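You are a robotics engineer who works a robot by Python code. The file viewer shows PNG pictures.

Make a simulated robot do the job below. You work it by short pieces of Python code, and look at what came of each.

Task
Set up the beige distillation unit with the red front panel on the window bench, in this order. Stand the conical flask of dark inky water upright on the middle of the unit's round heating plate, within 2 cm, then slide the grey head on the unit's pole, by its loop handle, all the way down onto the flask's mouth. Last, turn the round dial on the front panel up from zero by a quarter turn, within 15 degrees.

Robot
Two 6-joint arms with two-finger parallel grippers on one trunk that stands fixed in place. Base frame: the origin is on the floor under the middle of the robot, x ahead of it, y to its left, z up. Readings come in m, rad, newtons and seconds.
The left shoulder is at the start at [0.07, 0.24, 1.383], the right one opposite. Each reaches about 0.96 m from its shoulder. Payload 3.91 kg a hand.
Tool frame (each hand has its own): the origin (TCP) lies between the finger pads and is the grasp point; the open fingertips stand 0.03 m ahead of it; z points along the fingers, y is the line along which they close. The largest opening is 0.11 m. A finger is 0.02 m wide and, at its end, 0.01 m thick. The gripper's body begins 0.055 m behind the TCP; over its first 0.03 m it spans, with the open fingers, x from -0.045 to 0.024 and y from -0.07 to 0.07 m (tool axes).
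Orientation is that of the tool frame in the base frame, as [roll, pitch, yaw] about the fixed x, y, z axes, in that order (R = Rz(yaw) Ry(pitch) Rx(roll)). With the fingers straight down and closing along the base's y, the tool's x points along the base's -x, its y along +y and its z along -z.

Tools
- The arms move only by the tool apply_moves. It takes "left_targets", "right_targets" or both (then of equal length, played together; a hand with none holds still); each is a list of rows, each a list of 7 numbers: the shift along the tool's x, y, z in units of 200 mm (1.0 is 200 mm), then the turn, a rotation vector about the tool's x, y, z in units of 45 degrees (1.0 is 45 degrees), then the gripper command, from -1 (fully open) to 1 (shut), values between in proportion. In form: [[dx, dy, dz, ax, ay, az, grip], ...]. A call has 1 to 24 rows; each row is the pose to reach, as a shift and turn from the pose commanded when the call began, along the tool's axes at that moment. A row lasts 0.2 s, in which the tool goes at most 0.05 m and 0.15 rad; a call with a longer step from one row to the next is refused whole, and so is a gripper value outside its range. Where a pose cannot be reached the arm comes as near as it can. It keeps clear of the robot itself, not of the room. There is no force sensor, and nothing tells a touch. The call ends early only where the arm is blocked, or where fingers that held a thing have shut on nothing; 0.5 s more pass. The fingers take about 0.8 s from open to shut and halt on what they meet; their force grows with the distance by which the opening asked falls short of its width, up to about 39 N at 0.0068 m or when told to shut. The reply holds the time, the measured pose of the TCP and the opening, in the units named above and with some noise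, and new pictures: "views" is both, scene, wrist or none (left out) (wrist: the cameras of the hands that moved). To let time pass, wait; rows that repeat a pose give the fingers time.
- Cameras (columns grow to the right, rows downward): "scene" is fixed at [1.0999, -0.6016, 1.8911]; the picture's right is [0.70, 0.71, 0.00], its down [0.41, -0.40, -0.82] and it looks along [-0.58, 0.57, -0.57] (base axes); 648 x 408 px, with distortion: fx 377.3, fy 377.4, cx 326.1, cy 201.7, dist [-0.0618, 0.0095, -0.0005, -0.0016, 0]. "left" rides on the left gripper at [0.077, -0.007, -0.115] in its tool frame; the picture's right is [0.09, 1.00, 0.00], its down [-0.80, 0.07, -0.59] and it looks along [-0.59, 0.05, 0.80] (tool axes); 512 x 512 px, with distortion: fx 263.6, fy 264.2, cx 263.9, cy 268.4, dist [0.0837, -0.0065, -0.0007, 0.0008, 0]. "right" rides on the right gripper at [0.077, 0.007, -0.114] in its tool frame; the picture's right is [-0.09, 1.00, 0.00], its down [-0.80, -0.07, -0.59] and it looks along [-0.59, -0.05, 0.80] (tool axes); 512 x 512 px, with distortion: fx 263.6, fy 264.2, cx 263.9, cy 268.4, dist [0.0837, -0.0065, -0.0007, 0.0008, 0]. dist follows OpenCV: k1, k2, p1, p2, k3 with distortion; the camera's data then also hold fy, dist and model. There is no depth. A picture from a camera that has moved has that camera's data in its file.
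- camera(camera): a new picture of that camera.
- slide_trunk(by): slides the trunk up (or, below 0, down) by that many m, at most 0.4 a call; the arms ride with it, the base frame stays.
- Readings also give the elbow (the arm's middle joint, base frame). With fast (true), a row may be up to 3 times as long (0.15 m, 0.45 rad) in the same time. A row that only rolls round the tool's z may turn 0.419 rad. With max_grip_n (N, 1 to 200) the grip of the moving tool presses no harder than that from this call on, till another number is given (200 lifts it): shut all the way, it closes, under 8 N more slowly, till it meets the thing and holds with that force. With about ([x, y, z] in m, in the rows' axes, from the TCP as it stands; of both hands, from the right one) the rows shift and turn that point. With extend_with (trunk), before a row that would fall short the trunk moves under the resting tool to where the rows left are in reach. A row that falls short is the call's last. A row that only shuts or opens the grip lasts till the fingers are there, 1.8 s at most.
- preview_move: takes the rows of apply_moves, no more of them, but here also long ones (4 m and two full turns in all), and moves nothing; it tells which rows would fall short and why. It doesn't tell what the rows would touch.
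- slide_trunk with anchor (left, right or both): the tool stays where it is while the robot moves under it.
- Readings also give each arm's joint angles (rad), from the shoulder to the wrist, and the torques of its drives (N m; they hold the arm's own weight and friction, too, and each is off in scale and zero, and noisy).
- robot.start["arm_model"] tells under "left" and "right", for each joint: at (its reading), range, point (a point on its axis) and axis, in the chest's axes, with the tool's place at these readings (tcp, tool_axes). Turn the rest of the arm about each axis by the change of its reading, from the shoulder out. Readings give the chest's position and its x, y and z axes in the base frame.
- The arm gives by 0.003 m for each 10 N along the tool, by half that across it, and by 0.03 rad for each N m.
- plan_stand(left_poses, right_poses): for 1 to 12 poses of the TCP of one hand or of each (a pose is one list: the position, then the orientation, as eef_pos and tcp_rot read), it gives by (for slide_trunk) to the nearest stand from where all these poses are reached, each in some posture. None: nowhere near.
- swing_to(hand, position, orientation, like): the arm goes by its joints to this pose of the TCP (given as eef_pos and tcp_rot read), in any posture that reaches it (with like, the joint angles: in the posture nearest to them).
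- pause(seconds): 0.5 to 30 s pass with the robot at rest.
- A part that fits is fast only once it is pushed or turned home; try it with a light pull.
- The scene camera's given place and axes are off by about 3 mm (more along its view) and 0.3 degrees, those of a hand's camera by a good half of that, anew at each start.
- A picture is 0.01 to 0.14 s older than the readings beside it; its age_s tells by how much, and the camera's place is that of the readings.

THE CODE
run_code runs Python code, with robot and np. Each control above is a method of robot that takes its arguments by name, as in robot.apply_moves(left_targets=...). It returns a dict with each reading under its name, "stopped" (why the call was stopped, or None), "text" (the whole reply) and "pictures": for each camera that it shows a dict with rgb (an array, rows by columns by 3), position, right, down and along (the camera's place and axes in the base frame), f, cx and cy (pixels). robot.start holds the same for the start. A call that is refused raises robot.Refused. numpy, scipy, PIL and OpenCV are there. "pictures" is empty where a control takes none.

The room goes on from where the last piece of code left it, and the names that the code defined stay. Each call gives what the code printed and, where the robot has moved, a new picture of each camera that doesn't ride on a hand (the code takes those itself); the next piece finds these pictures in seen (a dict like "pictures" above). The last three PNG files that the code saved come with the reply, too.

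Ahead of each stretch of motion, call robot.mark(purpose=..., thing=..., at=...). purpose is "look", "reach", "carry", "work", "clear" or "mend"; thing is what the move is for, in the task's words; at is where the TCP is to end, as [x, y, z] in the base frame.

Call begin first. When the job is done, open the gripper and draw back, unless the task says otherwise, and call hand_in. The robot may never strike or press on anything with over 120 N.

Request:
begin()

```text
The code runs in /workdir/runs/start0.
time_s: 0.0
left_eef_pos: [0.473, 0.4833, 1.403]
left_tcp_rot: [-3.141, 0.002, 3.141]
left_gripper_width: 0.1102
left_joint angles: [-0.106, 2.374, 0.0, 1.789, 2.346, -1.306, 0.157]
left_joint torques: [13.3, 20.2, 0.22, -6.68, 0.19, -0.03, 0.04]
left_elbow: [0.1208, 0.5233, 1.6752]
right_eef_pos: [0.3535, -0.5305, 1.4388]
right_tcp_rot: [-3.14, -0.002, -3.141]
right_gripper_width: 0.11
right_joint angles: [0.49, 1.862, 0.0, 1.93, 2.016, -1.929, 0.368]
right_joint torques: [5.32, 12.65, -1.7, -6.13, 0.05, -0.02, -0.17]
right_elbow: [0.0327, -0.6328, 1.4954]
trunk travel left (down, up): [-0.878, 0.062]
chest position: [0.0028, -0.0005, 1.3834]
chest axes: [[1.0, 0.0, -0.0017], [0.0, 1.0, 0.0003], [0.0017, -0.0003, 1.0]]
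at 0 s; pictures: scene
```

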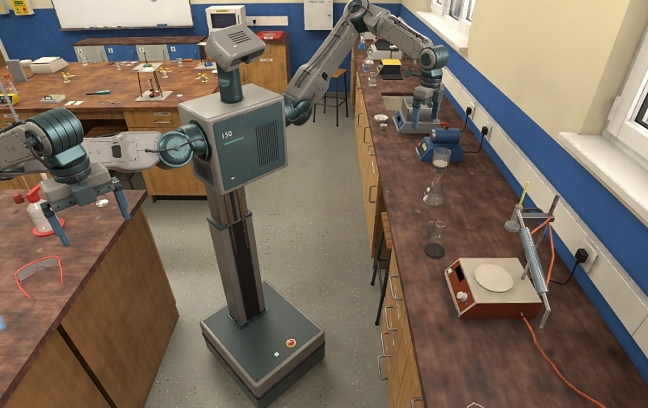

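```python
from PIL import Image
import cv2, json
print(robot.start.keys())
print({k:v for k,v in robot.start.items() if k not in('pictures',)})
p=robot.start['pictures']['scene']
print({k:v for k,v in p.items() if k!='rgb'})
im=Image.fromarray(p['rgb'])
im.crop((400,140,620,350)).resize((1320,1260),Image.LANCZOS).save('s.png')
L=robot.camera(camera='left');R=robot.camera(camera='right')
print(L.keys())
Image.fromarray(L['pictures']['left']['rgb']).resize((1024,1024),Image.LANCZOS).save('l.png')
Image.fromarray(R['pictures']['right']['rgb']).resize((1024,1024),Image.LANCZOS).save('r.png')
print({k:v for k,v in L['pictures']['left'].items() if k!='rgb'})
```

```text
dict_keys(['stopped', 'text', 'time_s', 'left_eef_pos', 'left_tcp_rot', 'left_gripper_width', 'left_joint angles', 'left_joint torques', 'left_elbow', 'right_eef_pos', 'right_tcp_rot', 'right_gripper_width', 'right_joint angles', 'right_joint torques', 'right_elbow', 'trunk travel left (down, up)', 'chest position', 'chest axes', 'pictures', 'arm_model'])
{'stopped': None, 'text': 'time_s: 0.0\nleft_eef_pos: [0.473, 0.4833, 1.403]\nleft_tcp_rot: [-3.141, 0.002, 3.141]\nleft_gripper_width: 0.1102\nleft_joint angles: [-0.106, 2.374, 0.0, 1.789, 2.346, -1.306, 0.157]\nleft_joint torques: [13.3, 20.2, 0.22, -6.68, 0.19, -0.03, 0.04]\nleft_elbow: [0.1208, 0.5233, 1.6752]\nright_eef_pos: [0.3535, -0.5305, 1.4388]\nright_tcp_rot: [-3.14, -0.002, -3.141]\nright_gripper_width: 0.11\nright_joint angles: [0.49, 1.862, 0.0, 1.93, 2.016, -1.929, 0.368]\nright_joint torques: [5.32, 12.65, -1.7, -6.13, 0.05, -0.02, -0.17]\nright_elbow: [0.0327, -0.6328, 1.4954]\ntrunk travel left (down, up): [-0.878, 0.062]\nchest position: [0.0028, -0.0005, 1.3834]\nchest axes: [[1.0, 0.0, -0.0017], [0.0, 1.0, 0.0003], [0.0017, -0.0003, 1.0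]]', 'time_s': 0.0, 'left_eef_pos': [0.473, 0.4833, 1.403], 'left_tcp_rot': [-3.141, 0.002, 3.141], 'left_gripper_width': 0.1102, 'left_joint angles': [-0.106, 2.374, 0.0, 1.789, 2.346, -1.306, 0.157], 'left_joint torques': [13.3, 20.2, 0.22, -6.68, 0.19, -0.03, 0.04], 'left_elbow': [0.1208, 0.5233, 1.6752], 'right_eef_pos': [0.3535, -0.5305, 1.4388], 'right_tcp_rot': [-3.14, -0.002, -3.141], 'right_gripper_width': 0.11, 'right_joint angles': [0.49, 1.862, 0.0, 1.93, 2.016, -1.929, 0.368], 'right_joint torques': [5.32, 12.65, -1.7, -6.13, 0.05, -0.02, -0.17], 'right_elbow': [0.0327, -0.6328, 1.4954], 'trunk travel left (down, up)': [-0.878, 0.062], 'chest position': [0.0028, -0.0005, 1.3834], 'chest axes': [[1.0, 0.0, -0.0017], [0.0, 1.0, 0.0003], [0.0017, -0.0003, 1.0]], 'arm_model': {'left': {'at': [-0.10647, 2.37435, 0.0, 1.78931, 2.34537, -1.30586, 0.15673], 'range': [[-1.15192, 2.96706], [-0.40143, 2.56563], [0.0, 0.0], [0.03491, 2.51327], [-2.86234, 2.86234], [-2.00713, 2.00713], [-3.00197, 3.00197]], 'point': [[0.0676, 0.1663, 0.0007], [0.0676, 0.2405, 0.0007], [0.0769, 0.3259, 0.0888], [0.1184, 0.5251, 0.2921], [0.2342, 0.5214, 0.2759], [0.4678, 0.4845, 0.213], [0.4681, 0.4845, 0.158]], 'axis': [[0.0, -1.0, 0.0003], [0.9945, 0.0, -0.1046], [0.0, 0.0, 0.0], [-0.0726, 0.7196, -0.6905], [-0.9545, 0.1505, 0.2573], [-0.1558, -0.9878, -0.0001], [-0.0046, 0.0006, 1.0]], 'slides': [False, False, False, False, False, False, False], 'tcp': [0.4687, 0.4844, 0.023], 'tool_axes': [[-1.0, -0.0002, -0.0046], [-0.0002, 1.0, -0.0006], [0.0046, -0.0006, -1.0]]}, 'right': {'at': [0.48974, 1.86296, 0.0, 1.92981, 2.01568, -1.92911, 0.36739], 'range': [[-1.15192, 2.96706], [-0.40143, 2.56563], [0.0, 0.0], [0.03491, 2.51327], [-2.86234, 2.86234], [-2.00713, 2.00713], [-3.00197, 3.00197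]], 'point': [[0.0676, -0.1653, 0.0009], [0.0676, -0.2395, 0.0009], [0.0509, -0.3573, 0.0322], [0.0296, -0.6321, 0.1145], [0.1338, -0.6113, 0.1632], [0.3476, -0.5289, 0.2495], [0.3477, -0.5289, 0.1945]], 'axis': [[0.0, -1.0, 0.0003], [-0.8817, -0.0002, -0.4719], [0.0, 0.0, 0.0], [-0.4519, 0.2882, 0.8442], [0.8732, 0.3366, 0.3525], [0.3593, -0.9332, 0.0012], [0.0023, -0.0004, -1.0]], 'slides': [False, False, False, False, False, False, False], 'tcp': [0.348, -0.529, 0.0595], 'tool_axes': [[-1.0, 0.0, -0.0023], [0.0, 1.0, -0.0004], [0.0023, -0.0004, -1.0]]}}}
{'position': array([ 1.0999, -0.6016,  1.8911]), 'right': array([0.7003, 0.7138, 0.    ]), 'down': array([ 0.4099, -0.4021, -0.8187]), 'along': array([-0.5844,  0.5734, -0.5742]), 'f': 377.3, 'cx': 326.1, 'cy': 201.7, 'fy': 377.4, 'dist': array([-0.0618,  0.0095, -0.0005, -0.0016,  0.    ]), 'model': 'radial', 'age_s': 0.119}
dict_keys(['stopped', 'text', 'taken', 'pictures'])
{'position': array([0.3973, 0.4753, 1.5163]), 'right': array([-8.840e-02,  9.961e-01,  4.000e-04]), 'down': array([0.8002, 0.0708, 0.5955]), 'along': array([ 0.5931,  0.0531, -0.8034]), 'f': 263.6, 'cx': 263.9, 'cy': 268.4, 'fy': 264.2, 'dist': array([ 0.0837, -0.0065, -0.0007,  0.0008,  0.    ]), 'model': 'radial', 'age_s': 0.122}
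at 0 s; pictures: s.png, l.png, r.png
```

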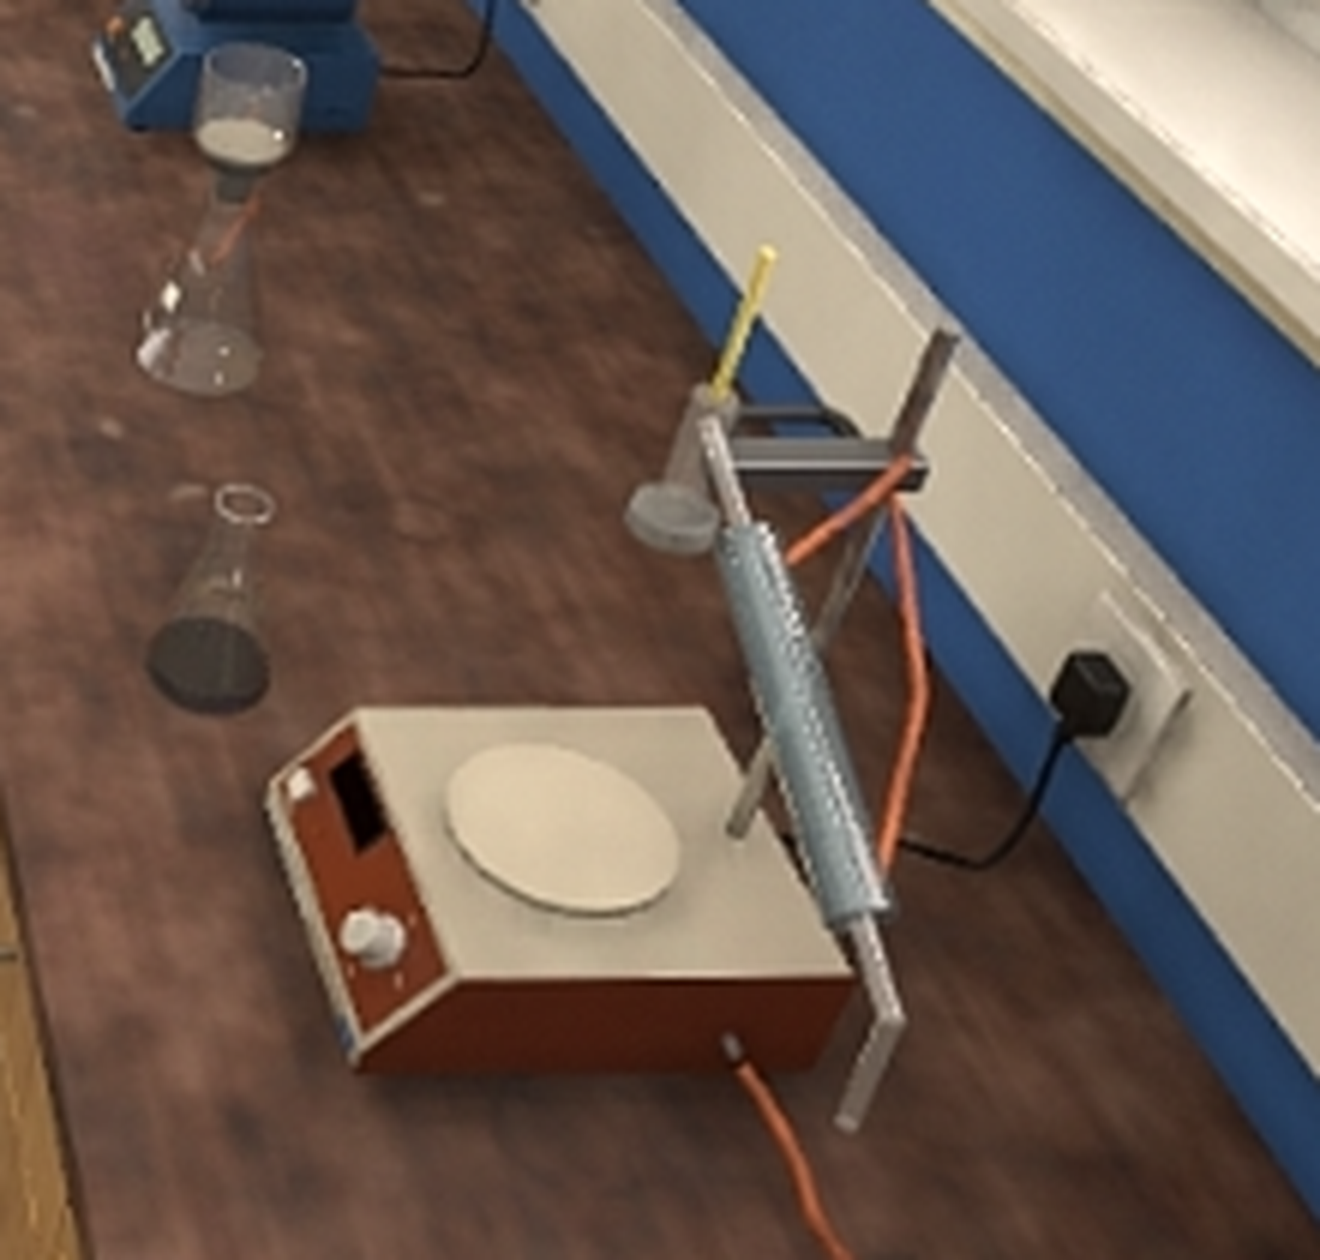

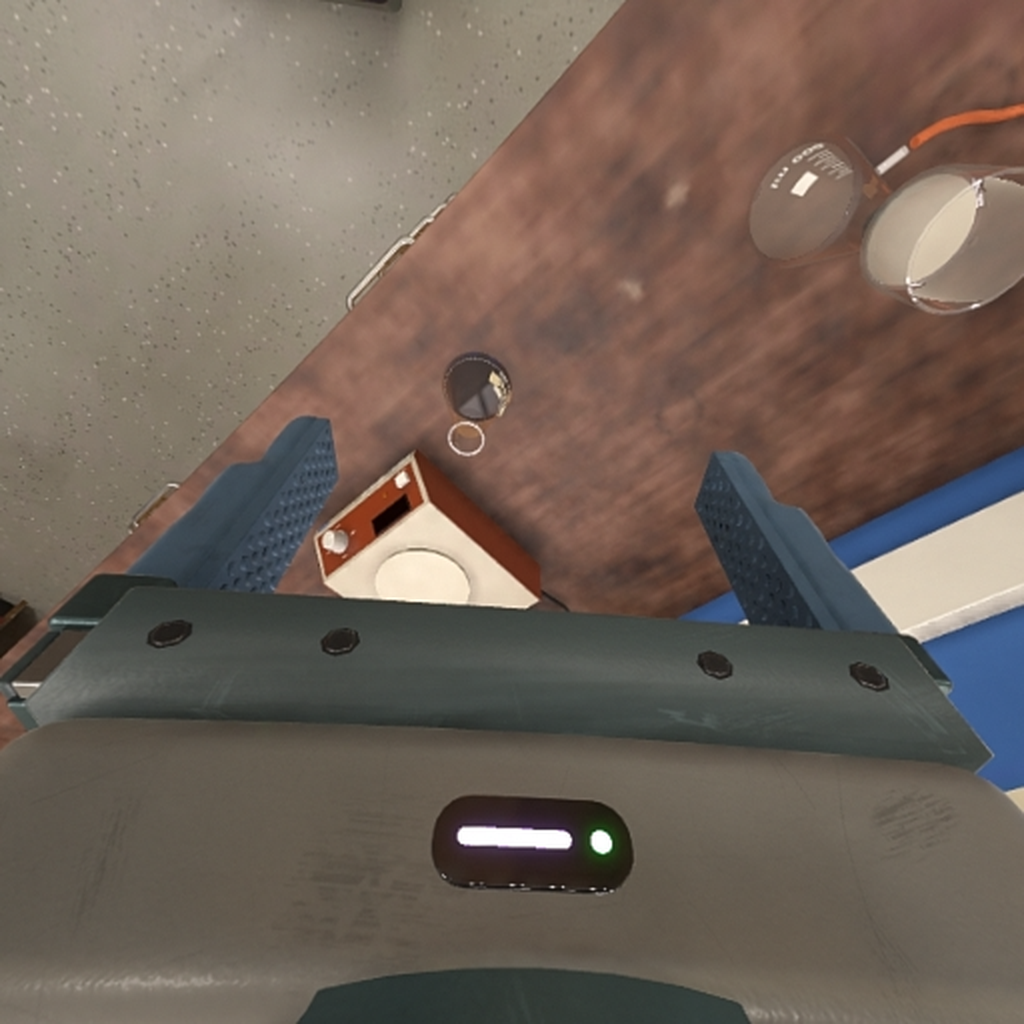

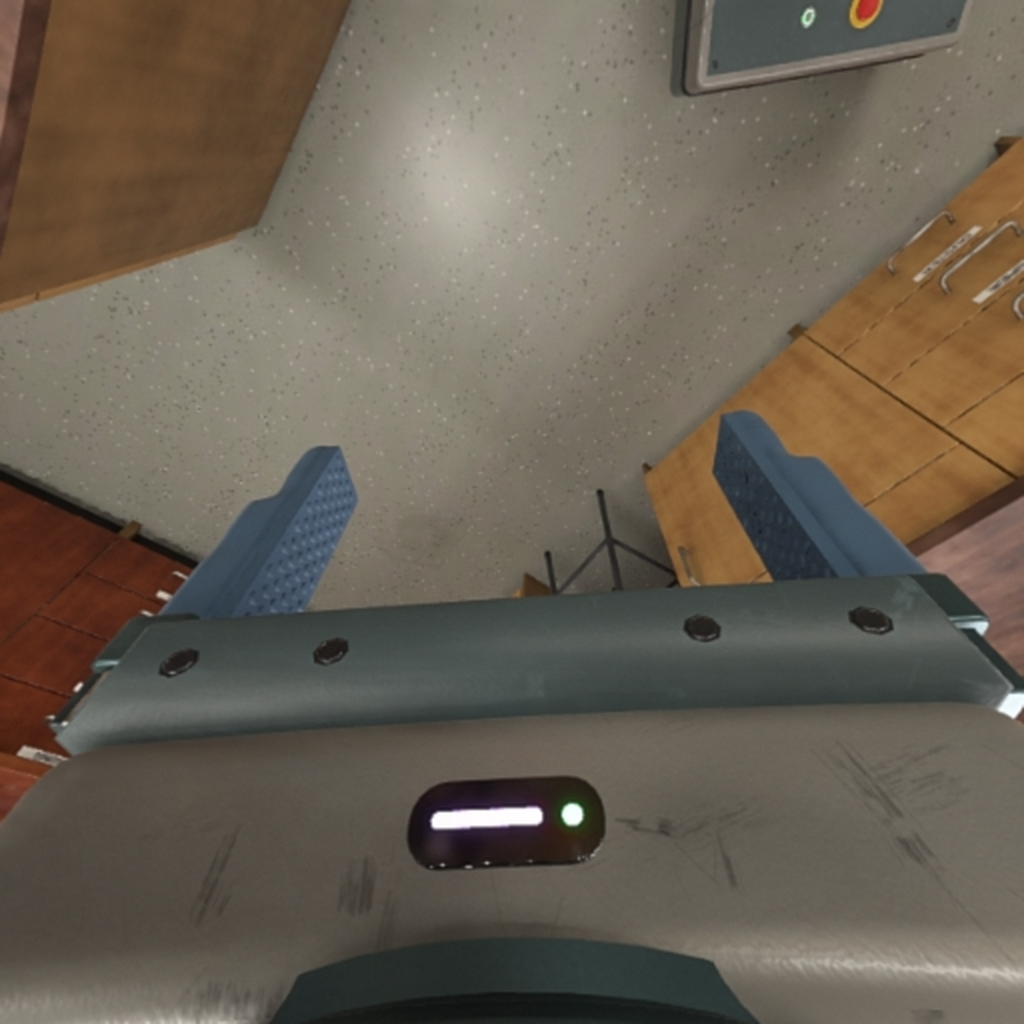

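```python
from scipy.spatial.transform import Rotation as Rot, Slerp
from scipy.optimize import least_squares
from PIL import ImageDraw
np.set_printoptions(precision=4,suppress=True)
def snap(cam,n=6):
    ps=[robot.camera(camera=cam)['pictures'][cam] for _ in range(n)]
    p=dict(ps[-1]); p['rgb']=np.mean([q['rgb'].astype(float) for q in ps],0).round().astype(np.uint8)
    for k in('position','right','down','along'): p[k]=np.mean([q[k] for q in ps],0)
    return p
def Kof(p): return np.array([[p['f'],0,p['cx']],[0,p.get('fy',p['f']),p['cy']],[0,0,1.]])
def Rof(p): return np.array([p['right'],p['down'],p['along']],float)
def ray(p,uv):
    x=cv2.undistortPointsIter(np.array([[uv]],float),Kof(p),np.array(p['dist'],float),None,None,(3,50,1e-9))[0,0]
    d=Rof(p).T@np.array([x[0],x[1],1.]); return np.array(p['position'],float),d/np.linalg.norm(d)
def proj(p,X):
    X=np.atleast_2d(np.array(X,float)); Xc=(X-p['position'])@Rof(p).T
    return cv2.projectPoints(Xc,np.zeros(3),np.zeros(3),Kof(p),np.array(p['dist'],float))[0][:,0]
def tri(obs):
    A=np.zeros((3,3));b=np.zeros(3)
    for p,uv in obs:
        o,d=ray(p,uv);M=np.eye(3)-np.outer(d,d);A+=M;b+=M@o
    X=np.linalg.solve(A,b)
    r=least_squares(lambda X:np.concatenate([proj(p,X)[0]-uv for p,uv in obs]),X)
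    return r.x,r.fun
def onz(p,uv,z):
    o,d=ray(p,uv);return o+d*(z-o[2])/d[2]
def crop(p,box,s,name,pts=None,step=10,gamma=1.0):
    a=p['rgb']
    if gamma!=1: a=(255*(a/255.)**gamma).astype(np.uint8)
    im=Image.fromarray(a).crop(box); im=im.resize((im.width*s,im.height*s),Image.BICUBIC)
    d=ImageDraw.Draw(im)
    for u in range(-(-box[0]//step)*step,box[2],step):
        x=(u-box[0]+.5)*s; d.line([(x,0),(x,8)],fill='cyan'); d.text((x+2,8),str(u),fill='cyan')
        for v in range(-(-box[1]//step)*step,box[3],step):
            y=(v-box[1]+.5)*s; d.ellipse([x-1,y-1,x+1,y+1],fill='cyan')
    for v in range(-(-box[1]//step)*step,box[3],step):
        y=(v-box[1]+.5)*s; d.line([(0,y),(8,y)],fill='cyan'); d.text((10,y-5),str(v),fill='cyan')
    if pts is not None:
        for u,v in proj(p,pts):
            x=(u-box[0]+.5)*s;y=(v-box[1]+.5)*s; d.ellipse([x-2,y-2,x+2,y+2],fill='lime')
    im.save(name)
S0=snap('scene',8);L0=snap('left',8)
crop(S0,(415,210,555,335),9,'a.png',gamma=.8)
crop(L0,(150,170,280,310),9,'b.png',gamma=.8)
crop(S0,(495,172,570,252),15,'c.png',gamma=.8)
```

```text
at 0 s; pictures: a.png, b.png, c.png
```

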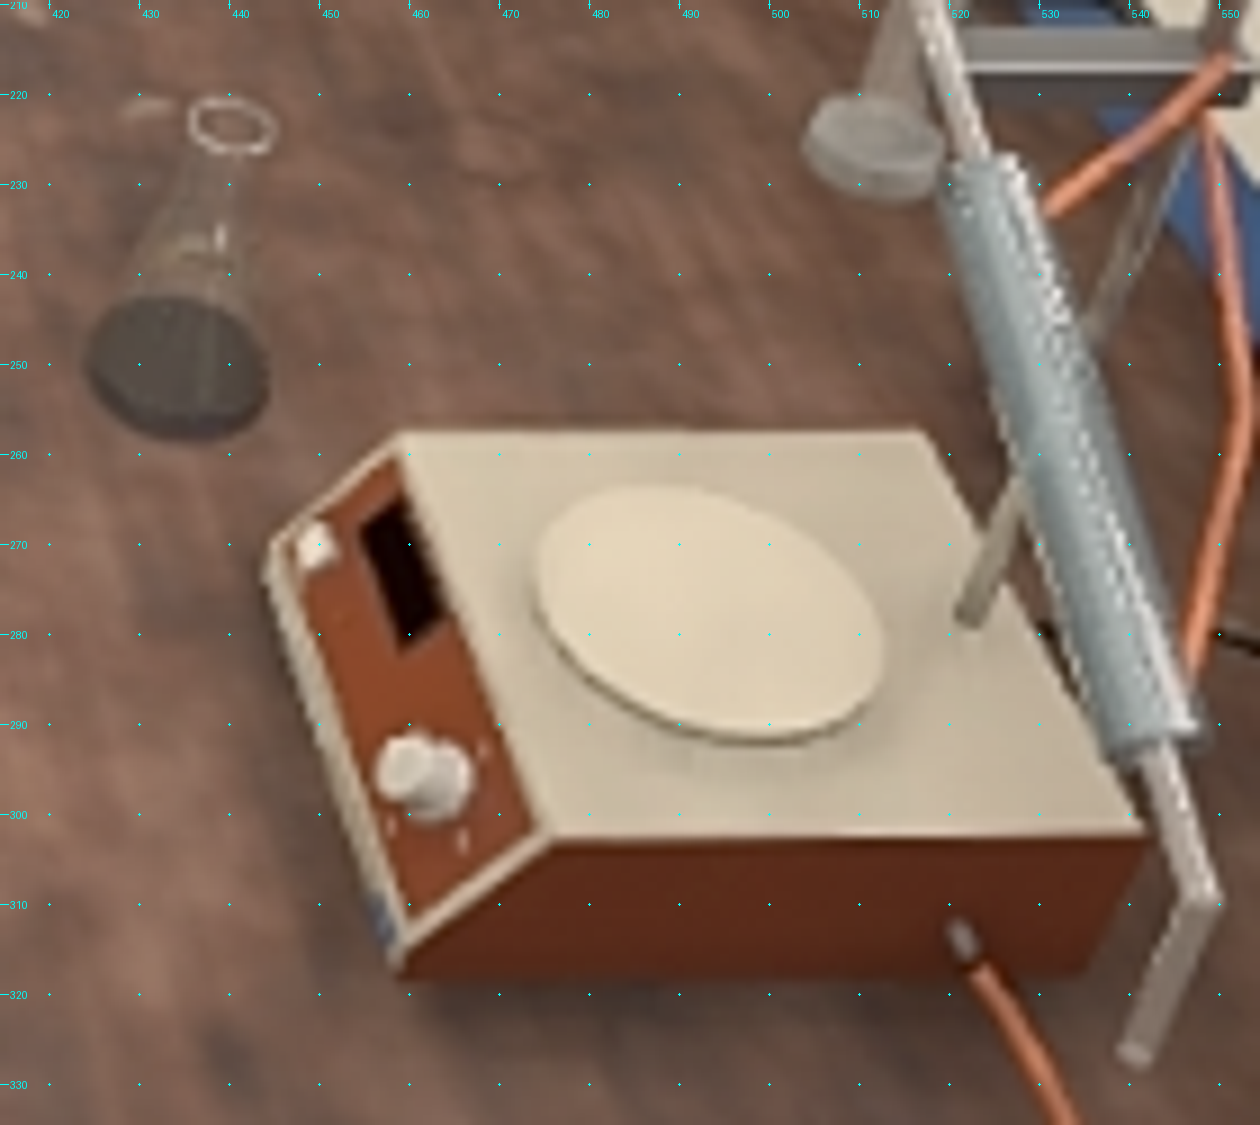

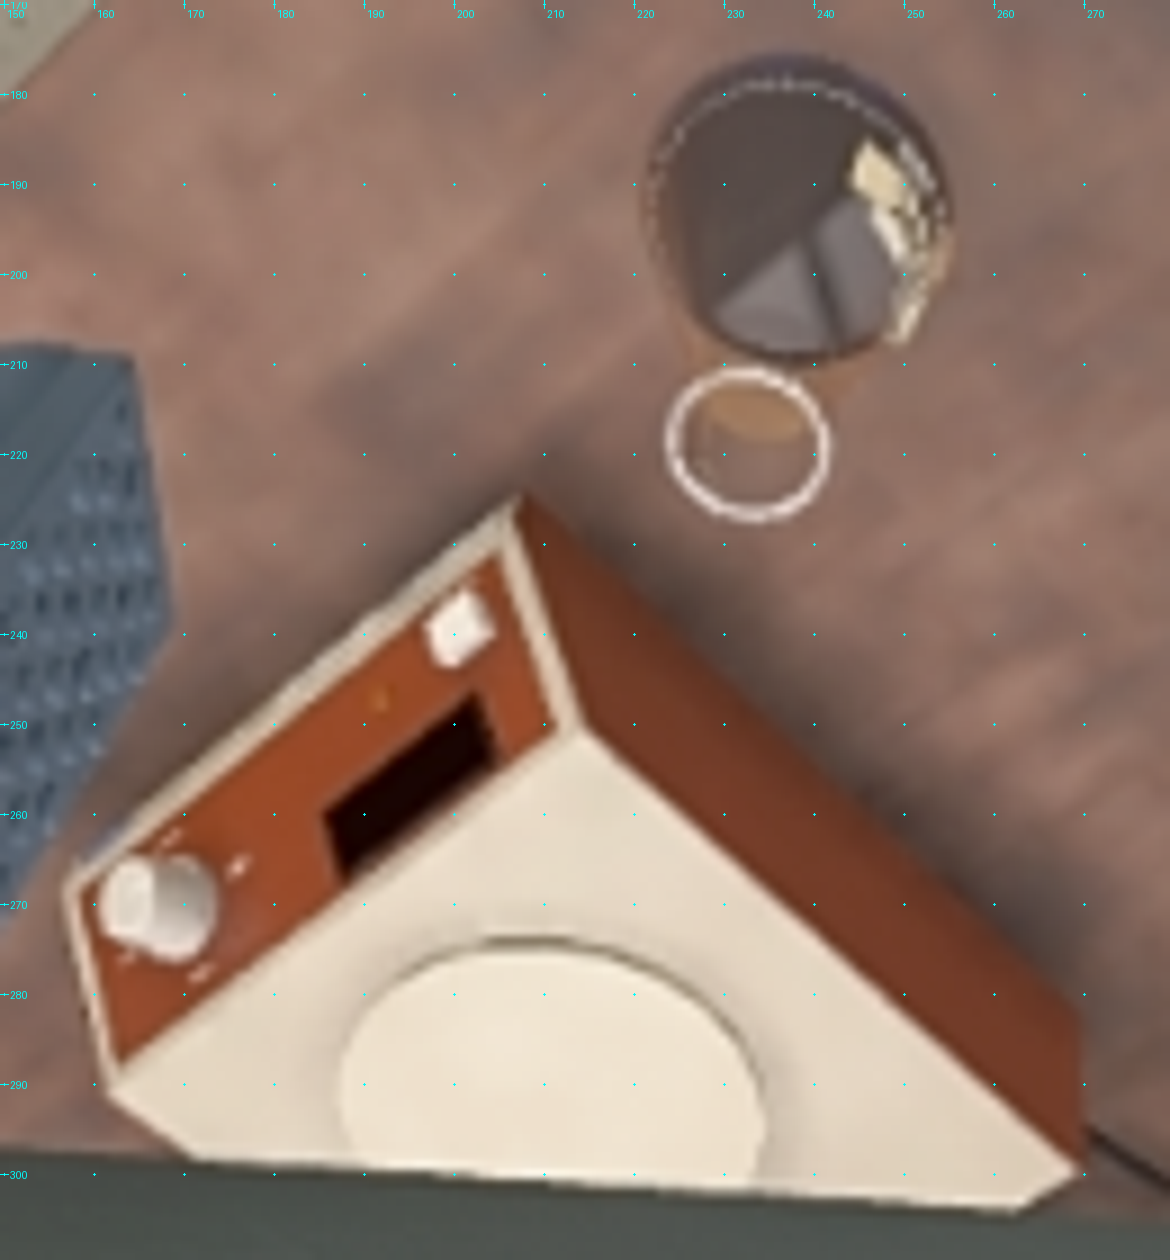

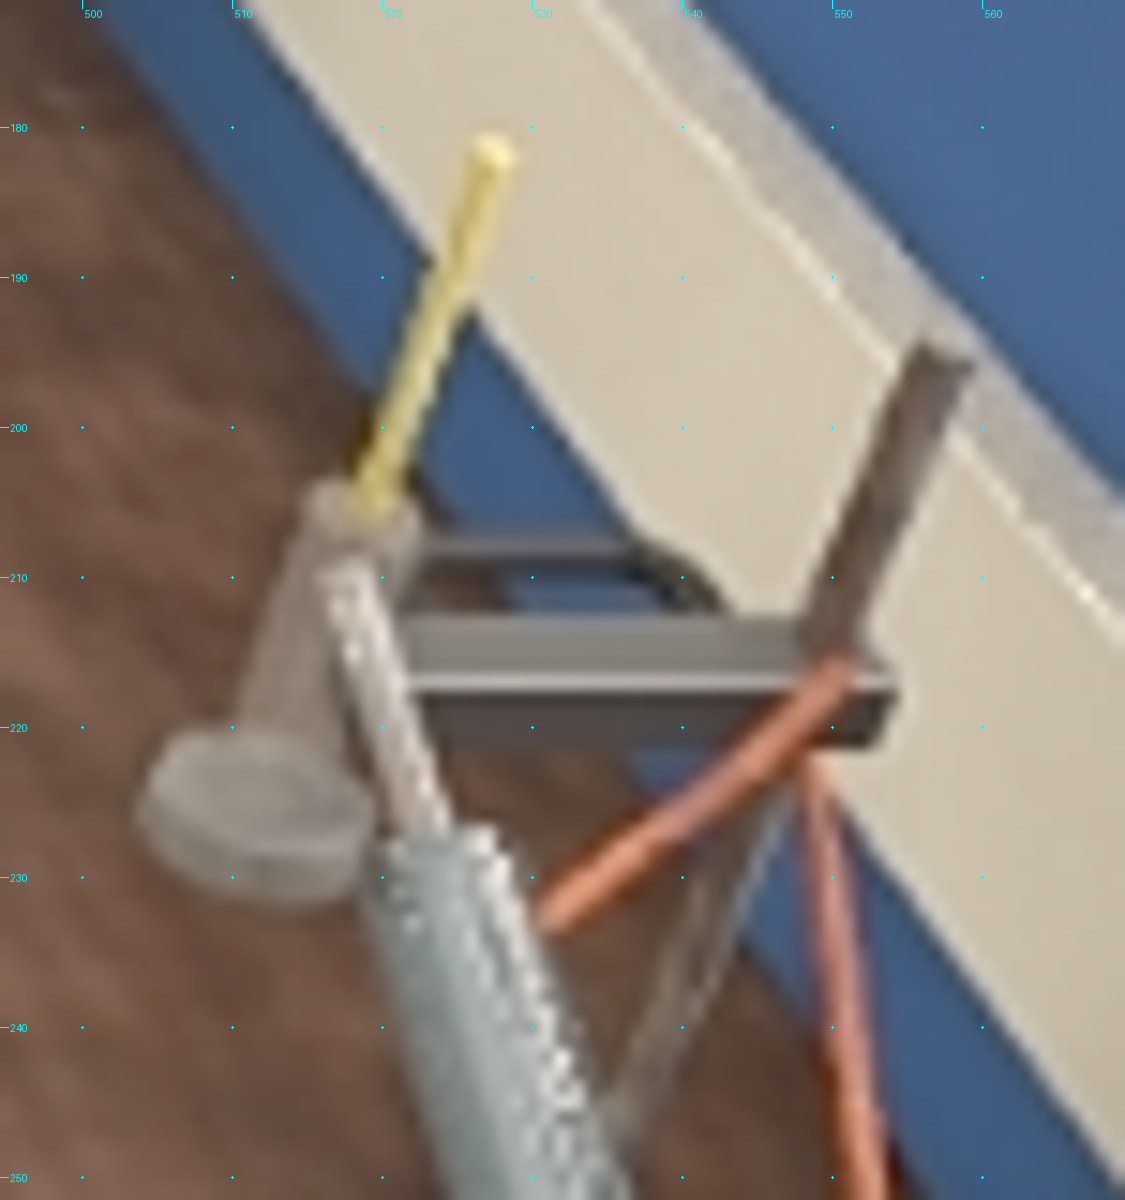

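```python
M={'rim':((440.3,223.6),(232.7,218.8)),
'liq':((434.2,249.3),(238.0,194.5)),
'TFL':((458.9,257.4),(213.8,250.3)),
'TFR':((475.6,302.5),(161.3,291.2)),
'TBL':((516.8,257.3),(269.3,299.5)),
'MFL':((444.5,269.8),(206.3,227.8)),
'MFR':((459.3,315),(156.4,268.3)),
'BFL':((443.6,273.5),(207.6,224.3)),
'btn':((449.3,270),(200.3,239.3)),
'dial':((459.3,294.9),(163.8,269.6)),
'plate':((493.3,277.5),(210.7,291.8)),
'tk1':((468.3,292.6),(176,265.7)),
'tk2':((466,303),(172,277.6)),
}
P={}
for k,(a,b) in M.items():
    P[k],r=tri([(S0,a),(L0,b)]);print(k,P[k],r)
print(P['TFR']-P['TFL'],P['TBL']-P['TFL'])
```

```text
rim [0.6296 0.4358 1.0491] [-0.4093  0.0828  0.1197  0.1869]
liq [0.6293 0.4363 0.9245] [-0.0503  0.0069  0.0162  0.025 ]
TFL [0.7443 0.3883 0.9906] [-0.6907  0.1807  0.2632  0.4165]
TFR [0.8837 0.2487 0.9901] [-0.0702  0.0198  0.0339  0.0543]
TBL [0.8904 0.5346 0.9901] [-0.4243  0.2451  0.2087  0.3363]
MFL [0.7179 0.3615 0.9316] [-0.134   0.0232  0.05    0.0786]
MFR [0.8563 0.2217 0.9304] [-0.3384  0.0666  0.1584  0.2539]
BFL [0.718  0.3615 0.913 ] [-0.1662  0.0274  0.0627  0.0984]
btn [0.7389 0.3499 0.9536] [-0.2532  0.0498  0.0968  0.1529]
dial [0.8266 0.2572 0.9715] [-0.2705  0.0588  0.1185  0.1896]
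plate [0.8744 0.3783 0.9937] [-1.0484  0.4192  0.5032  0.8029]
tk1 [0.8312 0.2875 0.9569] [-4.1858  1.0125  1.8713  2.9862]
tk2 [0.8586 0.2661 0.9549] [ 2.3324 -0.5832 -1.0927 -1.7472]
[ 0.1395 -0.1396 -0.0005] [ 0.1461  0.1463 -0.0005]
at 0 s; pictures: none, as the robot has not moved
```

```python
U=np.array([1,1,0])/2**.5; V=np.array([-1,1,0])/2**.5; Z=np.array([0,0,1.])
def uvz(X): X=np.array(X); return np.stack([X@U,X@V,X@Z],-1)
def W(u,v,z): return u*U+v*V+z*Z
def onplane(p,uv,n,c):
    o,d=ray(p,uv); return o+d*(c-o@n)/(d@n)
for k in P: print(k,uvz(P[k]))
vc=(P['TFL']@V+P['TFR']@V)/2; print('vc',vc)
for k,uv in {'plate':(493.3,277.5),'polebase':(522.3,278),'poletop':(557.3,195.3),'cap top':(511.7,224.3),'capbot':(511.2,227.5),'headtop':(518.7,205.7),'thermo':(527.3,181.5),'armtop':(535,215),'armend':(553,215)}.items():
    print(k,uvz(onplane(S0,uv,V,vc)))
for z in (1.30,1.31,1.32,1.33):
    print(z,[uvz(onz(S0,uv,z)) for uv in[(523,208.3),(537.5,208.5),(542,212)]])
for uv in [(473.8,274),(512.6,282),(488,263.2),(498,291.3)]: print(uvz(onz(S0,uv,0.998)))
for uv in [(187,291),(234.5,294),(209,275)]: print(uvz(onz(L0,uv,0.998)))
for uv in [(223.5,218.8),(241.8,218.8),(232.7,210.2),(232.7,227.4)]: print(uvz(onz(L0,uv,1.049)))
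for uv in [(220.7,193),(255.5,193),(237,175.3)]: print(uvz(onz(L0,uv,.915)))
print('funnel',tri([(S0,(442,150.5)),(L0,(496,118))]), tri([(S0,(433,199)),(L0,(402,101))]))
print('edge',[uvz(onz(S0,uv,.905)) for uv in [(400,270),(415,350)]], [uvz(onz(L0,uv,.905)) for uv in [(312,0),(150,182)]])
crop(S0,(415,213,455,265),22,'a.png',gamma=.8,step=5)
crop(L0,(152,252,188,288),30,'b.png',gamma=.8,step=5)
crop(S0,(448,283,478,313),30,'c.png',gamma=.8,step=5)
```

```text
rim [ 0.7534 -0.137   1.0491]
liq [ 0.7535 -0.1365  0.9245]
TFL [ 0.8008 -0.2517  0.9906]
TFR [ 0.8008 -0.449   0.9901]
TBL [ 1.0076 -0.2516  0.9901]
MFL [ 0.7632 -0.2521  0.9316]
MFR [ 0.7623 -0.4488  0.9304]
BFL [ 0.7634 -0.2521  0.913 ]
btn [ 0.77   -0.275   0.9536]
dial [ 0.7663 -0.4026  0.9715]
plate [ 0.8858 -0.3508  0.9937]
tk1 [ 0.7911 -0.3844  0.9569]
tk2 [ 0.7953 -0.419   0.9549]
vc -0.35036124120881085
plate [ 0.8891 -0.3504  0.9951]
polebase [ 0.9873 -0.3504  0.992 ]
poletop [ 0.9871 -0.3504  1.3187]
cap top [ 0.8859 -0.3504  1.216 ]
capbot [ 0.8878 -0.3504  1.204 ]
headtop [ 0.8869 -0.3504  1.2827]
thermo [ 0.887  -0.3504  1.3629]
armtop [ 0.945  -0.3504  1.2501]
armend [ 0.9988 -0.3504  1.2503]
1.3 [array([ 0.8787, -0.3867,  1.3   ]), array([ 0.9192, -0.3873,  1.3   ]), array([ 0.9245, -0.4032,  1.3   ])]
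1.31 [array([ 0.8698, -0.4005,  1.31  ]), array([ 0.9096, -0.4011,  1.31  ]), array([ 0.9148, -0.4168,  1.31  ])]
1.32 [array([ 0.8609, -0.4143,  1.32  ]), array([ 0.9   , -0.4149,  1.32  ]), array([ 0.9051, -0.4303,  1.32  ])]
1.33 [array([ 0.852 , -0.4281,  1.33  ]), array([ 0.8904, -0.4287,  1.33  ]), array([ 0.8954, -0.4438,  1.33  ])]
[ 0.8277 -0.3372  0.998 ]
[ 0.9439 -0.3732  0.998 ]
[ 0.8921 -0.2872  0.998 ]
[ 0.8819 -0.4118  0.998 ]
[ 0.8396 -0.3909  0.998 ]
[ 0.9263 -0.3042  0.998 ]
[ 0.8398 -0.3089  0.998 ]
[ 0.7417 -0.1505  1.049 ]
[ 0.7642 -0.1234  1.049 ]
[ 0.7403 -0.1246  1.049 ]
[ 0.7662 -0.1497  1.049 ]
[ 0.7274 -0.168   0.915 ]
[ 0.7791 -0.1057  0.915 ]
[ 0.7226 -0.1112  0.915 ]
funnel (array([0.4287, 0.741 , 1.1588]), array([-0.462 ,  0.2013,  0.0744,  0.1181])) (array([0.4321, 0.7385, 0.9132]), array([-0.3531,  0.066 ,  0.0814,  0.1204]))
edge [array([ 0.6117, -0.2267,  0.905 ]), array([ 0.6083, -0.5549,  0.905 ])] [array([0.6094, 0.1607, 0.905 ]), array([ 0.6101, -0.2777,  0.905 ])]
at 0 s; pictures: a.png, b.png, c.png
```

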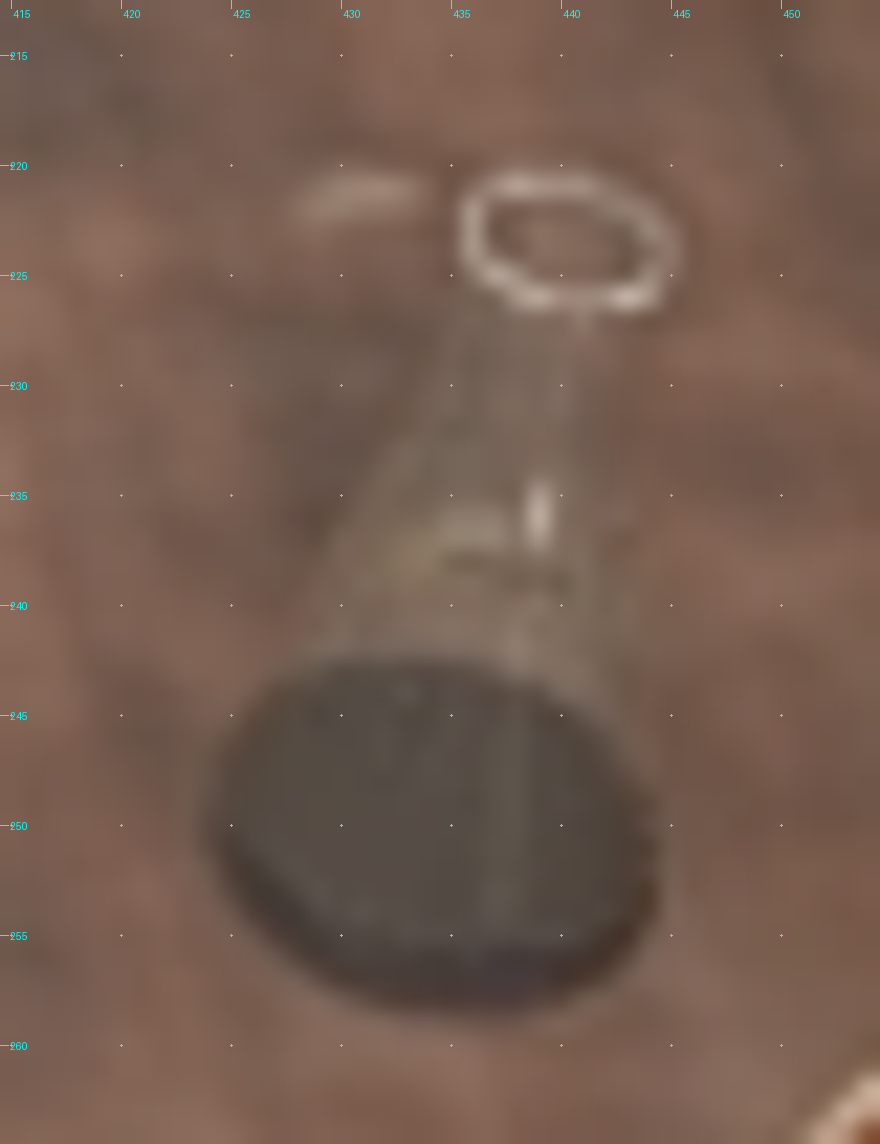

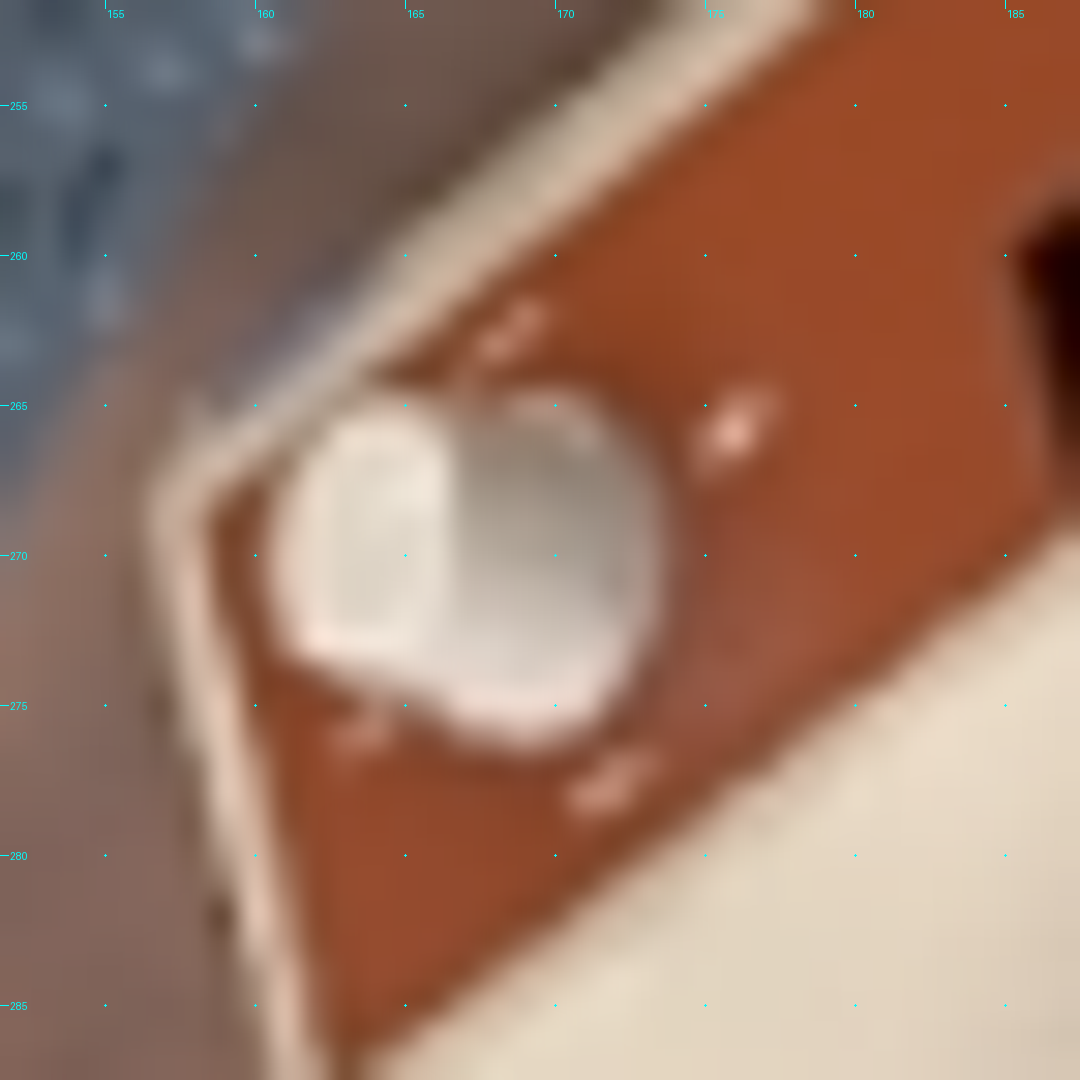

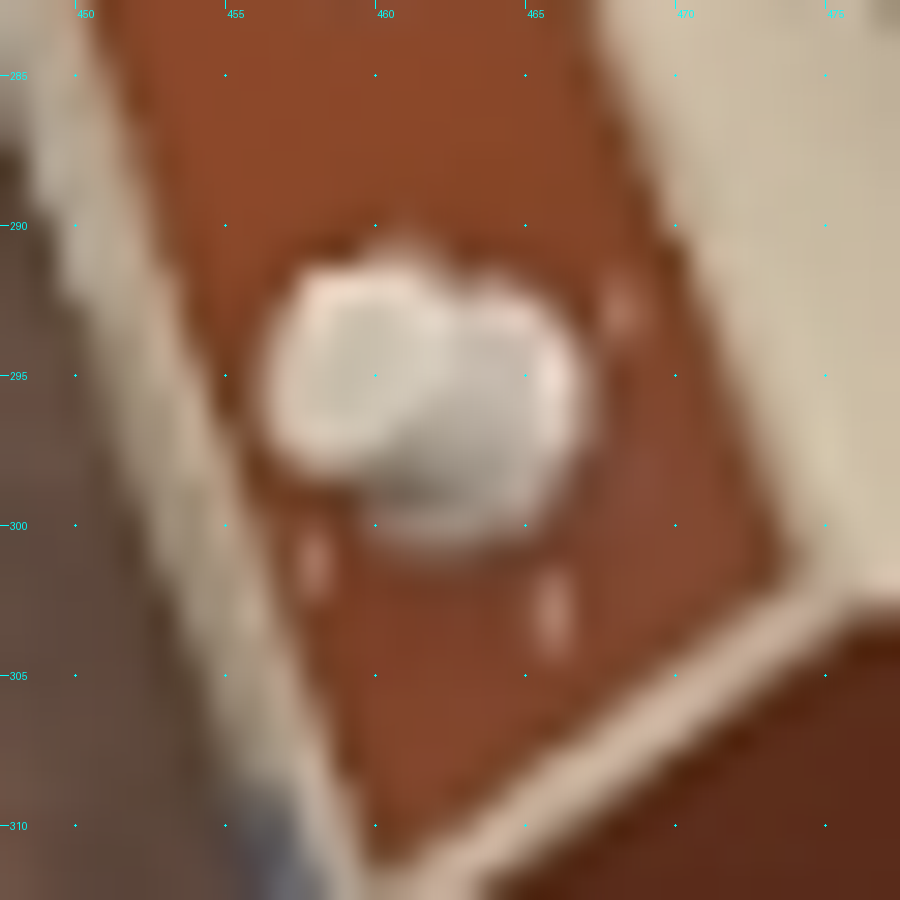

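```python
AM=robot.start['arm_model']['left']
q0=np.array(AM['at']);lo,hi=np.array(AM['range']).T
CH=np.array(robot.start['chest position']);CA=np.array(robot.start['chest axes']).T
def fk(q,dz=0,AM=AM):
    R=np.eye(3);t=np.zeros(3);pts=[]
    for i in range(7):
        p=np.array(AM['point'][i]);a=np.array(AM['axis'][i])
        pts.append(R@p+t)
        if np.linalg.norm(a)>0:
            Ri=Rot.from_rotvec(a/np.linalg.norm(a)*(q[i]-AM['at'][i])).as_matrix()
            t=t+R@(p-Ri@p);R=R@Ri
    tcp=R@np.array(AM['tcp'])+t; RT=R@np.array(AM['tool_axes']).T
    c=CH+[0,0,dz]
    return CA@tcp+c,CA@RT,np.array(pts)@CA.T+c
idx=[0,1,3,4,5,6]
def ik(p,R,qs,dz=0):
    def f(x):
        q=np.zeros(7);q[idx]=x;t,Rr,_=fk(q,dz)
        return np.r_[t-p,0.3*Rot.from_matrix(Rr@R.T).as_rotvec()]
    r=least_squares(f,np.clip(np.array(qs)[idx],lo[idx]+1e-4,hi[idx]-1e-4),bounds=(lo[idx],hi[idx]))
    q=np.zeros(7);q[idx]=r.x;return q,np.linalg.norm(r.fun)
def ori(yaw,pitch,roll=0):
    # yaw of fingers (deg, base), pitch below horizontal, roll about fingers; roll 0 = camera below
    y,p=np.radians([yaw,pitch])
    z=np.array([np.cos(y)*np.cos(p),np.sin(y)*np.cos(p),-np.sin(p)]);yy=np.array([-np.sin(y),np.cos(y),0])
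    return np.array([np.cross(yy,z),yy,z]).T@Rot.from_euler('z',roll,degrees=True).as_matrix()
print(fk(q0)[:2])
def trace(keys,q,dz=0,n=6):
    for (p1,R1),(p2,R2) in zip(keys[:-1],keys[1:]):
        sl=Slerp([0,1],Rot.from_matrix([R1,R2]))
        for s in np.linspace(0,1,n*3+1)[1:]:
            q,e=ik(p1+(p2-p1)*s,sl(s).as_matrix(),q,dz)
            if abs(s*n-round(s*n))<1e-6: print(round(s,2),q.round(2),round(e,4),'elbow',fk(q,dz)[2][3].round(2))
        print('--')
    return q
F=np.array([.6295,.436,1.03]);PL=W(.887,-.350,1.125)
p0,R0,_=fk(q0)
for dz in (0,-.15):
  for yaw in (15,):
    Rg=ori(yaw,20)
    print('dz',dz,'yaw',yaw)
    trace([(p0,R0),(F-Rg[:,2]*.12,Rg),(F,Rg),(PL,Rg)],q0,dz,4)
```

```text
(array([0.4715, 0.4839, 1.4057]), array([[-1.    , -0.0002,  0.0029],
       [-0.0002,  1.    , -0.0003],
       [-0.0029, -0.0003, -1.    ]]))
dz 0 yaw 15
0.25 [-0.07  2.16  0.    2.06  1.87 -0.99  0.57] 0.0 elbow [0.11 0.58 1.61]
0.5 [-0.19  1.92  0.    2.26  1.12 -0.88  1.13] 0.0 elbow [0.12 0.62 1.52]
0.75 [-0.68  2.13  0.    2.32  0.1  -0.91  2.16] 0.0 elbow [0.22 0.59 1.54]
1.0 [-1.15  2.48  0.    2.22 -0.24 -1.41  2.8 ] 0.021 elbow [0.37 0.49 1.5 ]
--
0.25 [-1.15  2.51  0.    2.14 -0.22 -1.33  2.84] 0.0265 elbow [0.38 0.48 1.5 ]
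0.5 [-1.15  2.54  0.    2.07 -0.2  -1.25  2.87] 0.0338 elbow [0.39 0.47 1.5 ]
0.75 [-1.15  2.56  0.    1.99 -0.19 -1.16  2.89] 0.0429 elbow [0.39 0.46 1.51]
1.0 [-1.15  2.57  0.    1.92 -0.19 -1.08  2.91] 0.0538 elbow [0.39 0.46 1.51]
--
0.25 [-1.15  2.57  0.    1.81 -0.29 -0.99  2.98] 0.0643 elbow [0.39 0.46 1.51]
0.5 [-1.13  2.57  0.    1.71 -0.35 -0.9   3.  ] 0.0972 elbow [0.39 0.46 1.51]
0.75 [-1.08  2.57  0.    1.65 -0.38 -0.79  3.  ] 0.1378 elbow [0.38 0.46 1.53]
1.0 [-1.04  2.57  0.    1.6  -0.41 -0.71  3.  ] 0.1825 elbow [0.38 0.46 1.54]
--
dz -0.15 yaw 15
0.25 [ 0.06  2.43  0.    1.85  2.3  -1.13  0.28] 0.0 elbow [0.07 0.51 1.54]
0.5 [ 0.09  2.19  0.    2.16  1.66 -0.88  0.83] 0.0 elbow [0.07 0.57 1.47]
0.75 [-0.1   1.97  0.    2.37  0.77 -0.91  1.5 ] 0.0 elbow [0.11 0.62 1.39]
1.0 [-0.69  2.27  0.    2.4  -0.09 -1.23  2.44] 0.0 elbow [0.25 0.55 1.42]
--
0.25 [-0.74  2.35  0.    2.32 -0.09 -1.19  2.55] 0.0 elbow [0.28 0.53 1.43]
0.5 [-0.8   2.42  0.    2.23 -0.1  -1.15  2.63] 0.0 elbow [0.31 0.51 1.44]
0.75 [-0.85  2.48  0.    2.14 -0.1  -1.11  2.7 ] 0.0 elbow [0.33 0.49 1.43]
1.0 [-0.9   2.54  0.    2.05 -0.1  -1.06  2.77] 0.0 elbow [0.35 0.47 1.43]
--
0.25 [-0.86  2.57  0.    1.92 -0.12 -0.89  2.81] 0.0298 elbow [0.34 0.46 1.44]
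0.5 [-0.84  2.57  0.    1.8  -0.21 -0.74  2.88] 0.0691 elbow [0.34 0.46 1.45]
0.75 [-0.83  2.57  0.    1.69 -0.34 -0.62  3.  ] 0.1117 elbow [0.34 0.46 1.45]
1.0 [-0.81  2.57  0.    1.62 -0.38 -0.55  3.  ] 0.1593 elbow [0.33 0.46 1.46]
--
at 0 s; pictures: none, as the robot has not moved
```

```python
rng=np.random.default_rng(0)
def allik(p,R,dz=0,n=25):
    out=[]
    for _ in range(n):
        q,e=ik(p,R,lo+(hi-lo)*rng.random(7),dz)
        if e<1e-3 and not any(np.abs(q-o).max()<.05 for o in out): out.append(q)
    return out
DI=W(.772,-.4026,.968);HD=W(.94,-.30,1.24)
for dz in (0,):
  for name,p,R in [('pre',F-ori(20,20)[:,2]*.12,ori(20,20,180)),('F',F,ori(20,20,180)),('F0',F,ori(20,20,0)),('PL',PL,ori(20,20,180)),('PL0',PL,ori(20,20,0)),
     ('H-45',HD,ori(-45,0,90)),('H-20',HD,ori(-20,0,90)),('H0',HD,ori(0,0,90)),('H0b',HD,ori(0,0,-90)),('D',DI,ori(45,33,180))]:
    print(name)
    for q in allik(p,R,dz,14): print('   ',q.round(2),'elbow',fk(q,dz)[2][3].round(2),'wrist',fk(q,dz)[2][5].round(2))
```

```text
pre
    [-0.18  0.46  0.    2.19 -0.26 -0.95 -2.4 ] elbow [0.03 0.42 1.02] wrist [0.36 0.34 1.14]
F
    [ 0.06  0.41  0.    1.82 -0.2  -0.78 -2.5 ] elbow [0.11 0.4  1.01] wrist [0.46 0.37 1.09]
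F0
    [ 0.06  0.41  0.    1.82 -0.2  -0.78  0.64] elbow [0.11 0.4  1.01] wrist [0.46 0.37 1.09]
PL
    [0.74 0.14 0.   1.14 2.83 0.72 0.42] elbow [0.36 0.3  1.1 ] wrist [0.71 0.32 1.19]
    [ 0.74  0.14  0.    1.14 -0.31 -0.72 -2.72] elbow [0.36 0.3  1.1 ] wrist [0.71 0.32 1.19]
PL0
    [ 0.74  0.14  0.    1.14 -0.31 -0.72  0.42] elbow [0.36 0.3  1.1 ] wrist [0.71 0.32 1.19]
H-45
    [ 1.34  0.47  0.    0.03  1.73 -1.27  2.96] elbow [0.43 0.42 1.32] wrist [0.74 0.59 1.24]
    [ 1.3   0.47  0.    0.1   1.73 -1.26  3.  ] elbow [0.43 0.43 1.31] wrist [0.74 0.59 1.24]
    [ 1.25  0.47  0.    0.21 -1.4   1.25 -0.08] elbow [0.42 0.43 1.29] wrist [0.74 0.59 1.24]
H-20
    [ 0.85  0.45  0.    0.96 -1.65  0.67  0.47] elbow [0.36 0.42 1.16] wrist [0.7  0.52 1.24]
    [ 0.85  0.45  0.    0.96  1.5  -0.67 -2.67] elbow [0.36 0.42 1.16] wrist [0.7  0.52 1.24]
H0
    [ 0.77  0.38  0.    1.15 -2.44  0.41  1.18] elbow [0.35 0.39 1.13] wrist [0.69 0.45 1.24]
    [ 0.77  0.38  0.    1.15  0.71 -0.41 -1.96] elbow [0.35 0.39 1.13] wrist [0.69 0.45 1.24]
H0b
    [ 0.77  0.38  0.    1.15  0.71 -0.41  1.18] elbow [0.35 0.39 1.13] wrist [0.69 0.45 1.24]
    [ 0.77  0.38  0.    1.15 -2.43  0.41 -1.96] elbow [0.35 0.39 1.13] wrist [0.69 0.45 1.24]
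D
    [ 0.74 -0.14  0.    0.8   2.16  0.99  1.17] elbow [0.36 0.18 1.1 ] wrist [0.72 0.15 1.07]
    [ 0.74 -0.14  0.    0.8  -0.98 -0.99 -1.98] elbow [0.36 0.18 1.1 ] wrist [0.72 0.15 1.07]
at 0 s; pictures: none, as the robot has not moved
```

```python
def eul(R): return Rot.from_matrix(R).as_euler('xyz')
Rg=ori(20,15,0)
pre=F-Rg[:,2]*.12+[0,0,.01]
qpre,e=ik(pre,Rg,[-0.18,0.46,0,2.19,-0.26,-0.95,0.74]);print(pre,qpre,e)
for s in np.linspace(0,1,11):
    q=q0+(qpre-q0)*s;t,R,pts=fk(q)
    d=pre-p0;dev=np.linalg.norm(np.cross(t-p0,d))/np.linalg.norm(d)
    print(round(s,1),'tcp',t.round(3),'z',R[:,2].round(2),'wrist',pts[5].round(2),'elbow',pts[3].round(2),'dev',round(dev,3),'funnel',np.linalg.norm(t-[.43,.74,1.16]).round(2))
print(robot.plan_stand(left_poses=[list(pre)+list(eul(Rg)),list(F)+list(eul(Rg)),list(PL)+list(eul(Rg)),list(HD)+list(eul(ori(-10,0,-90))),list(DI)+list(eul(ori(45,33,0)))])['text'])
crop(S0,(0,100,160,260),7,'a.png')
crop(S0,(380,30,500,210),6,'b.png')
```

```text
[0.5206 0.3964 1.0711] [-0.2111  0.4386  0.      2.1792 -0.3712 -0.8498  0.8015] 9.650517816336782e-09
0.0 tcp [0.472 0.484 1.406] z [ 0. -0. -1.] wrist [0.47 0.48 1.6 ] elbow [0.12 0.52 1.68] dev 0.0 funnel 0.36
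0.1 tcp [0.476 0.526 1.343] z [ 0.06  0.05 -1.  ] wrist [0.46 0.52 1.53] elbow [0.12 0.58 1.62] dev 0.057 funnel 0.29
0.2 tcp [0.482 0.553 1.28 ] z [ 0.15  0.09 -0.99] wrist [0.45 0.54 1.47] elbow [0.11 0.61 1.55] dev 0.099 funnel 0.23
0.3 tcp [0.491 0.564 1.219] z [ 0.25  0.11 -0.96] wrist [0.44 0.54 1.4 ] elbow [0.1  0.64 1.47] dev 0.125 funnel 0.2
0.4 tcp [0.501 0.56  1.164] z [ 0.37  0.12 -0.92] wrist [0.43 0.54 1.34] elbow [0.09 0.65 1.39] dev 0.135 funnel 0.19
0.5 tcp [0.511 0.545 1.119] z [ 0.5   0.13 -0.86] wrist [0.42 0.52 1.28] elbow [0.08 0.64 1.31] dev 0.131 funnel 0.22
0.6 tcp [0.52  0.52  1.085] z [ 0.62  0.14 -0.77] wrist [0.4  0.49 1.23] elbow [0.07 0.62 1.24] dev 0.116 funnel 0.25
0.7 tcp [0.527 0.489 1.064] z [ 0.74  0.16 -0.66] wrist [0.39 0.46 1.19] elbow [0.05 0.59 1.17] dev 0.092 funnel 0.29
0.8 tcp [0.53  0.457 1.056] z [ 0.83  0.19 -0.53] wrist [0.37 0.42 1.16] elbow [0.04 0.54 1.11] dev 0.063 funnel 0.32
0.9 tcp [0.528 0.425 1.059] z [ 0.88  0.25 -0.39] wrist [0.36 0.38 1.13] elbow [0.02 0.48 1.06] dev 0.032 funnel 0.35
1.0 tcp [0.521 0.396 1.071] z [ 0.91  0.33 -0.26] wrist [0.35 0.33 1.12] elbow [0.01 0.41 1.02] dev 0.0 funnel 0.37
by: -0.2
at 0 s; pictures: scene, a.png, b.png
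```

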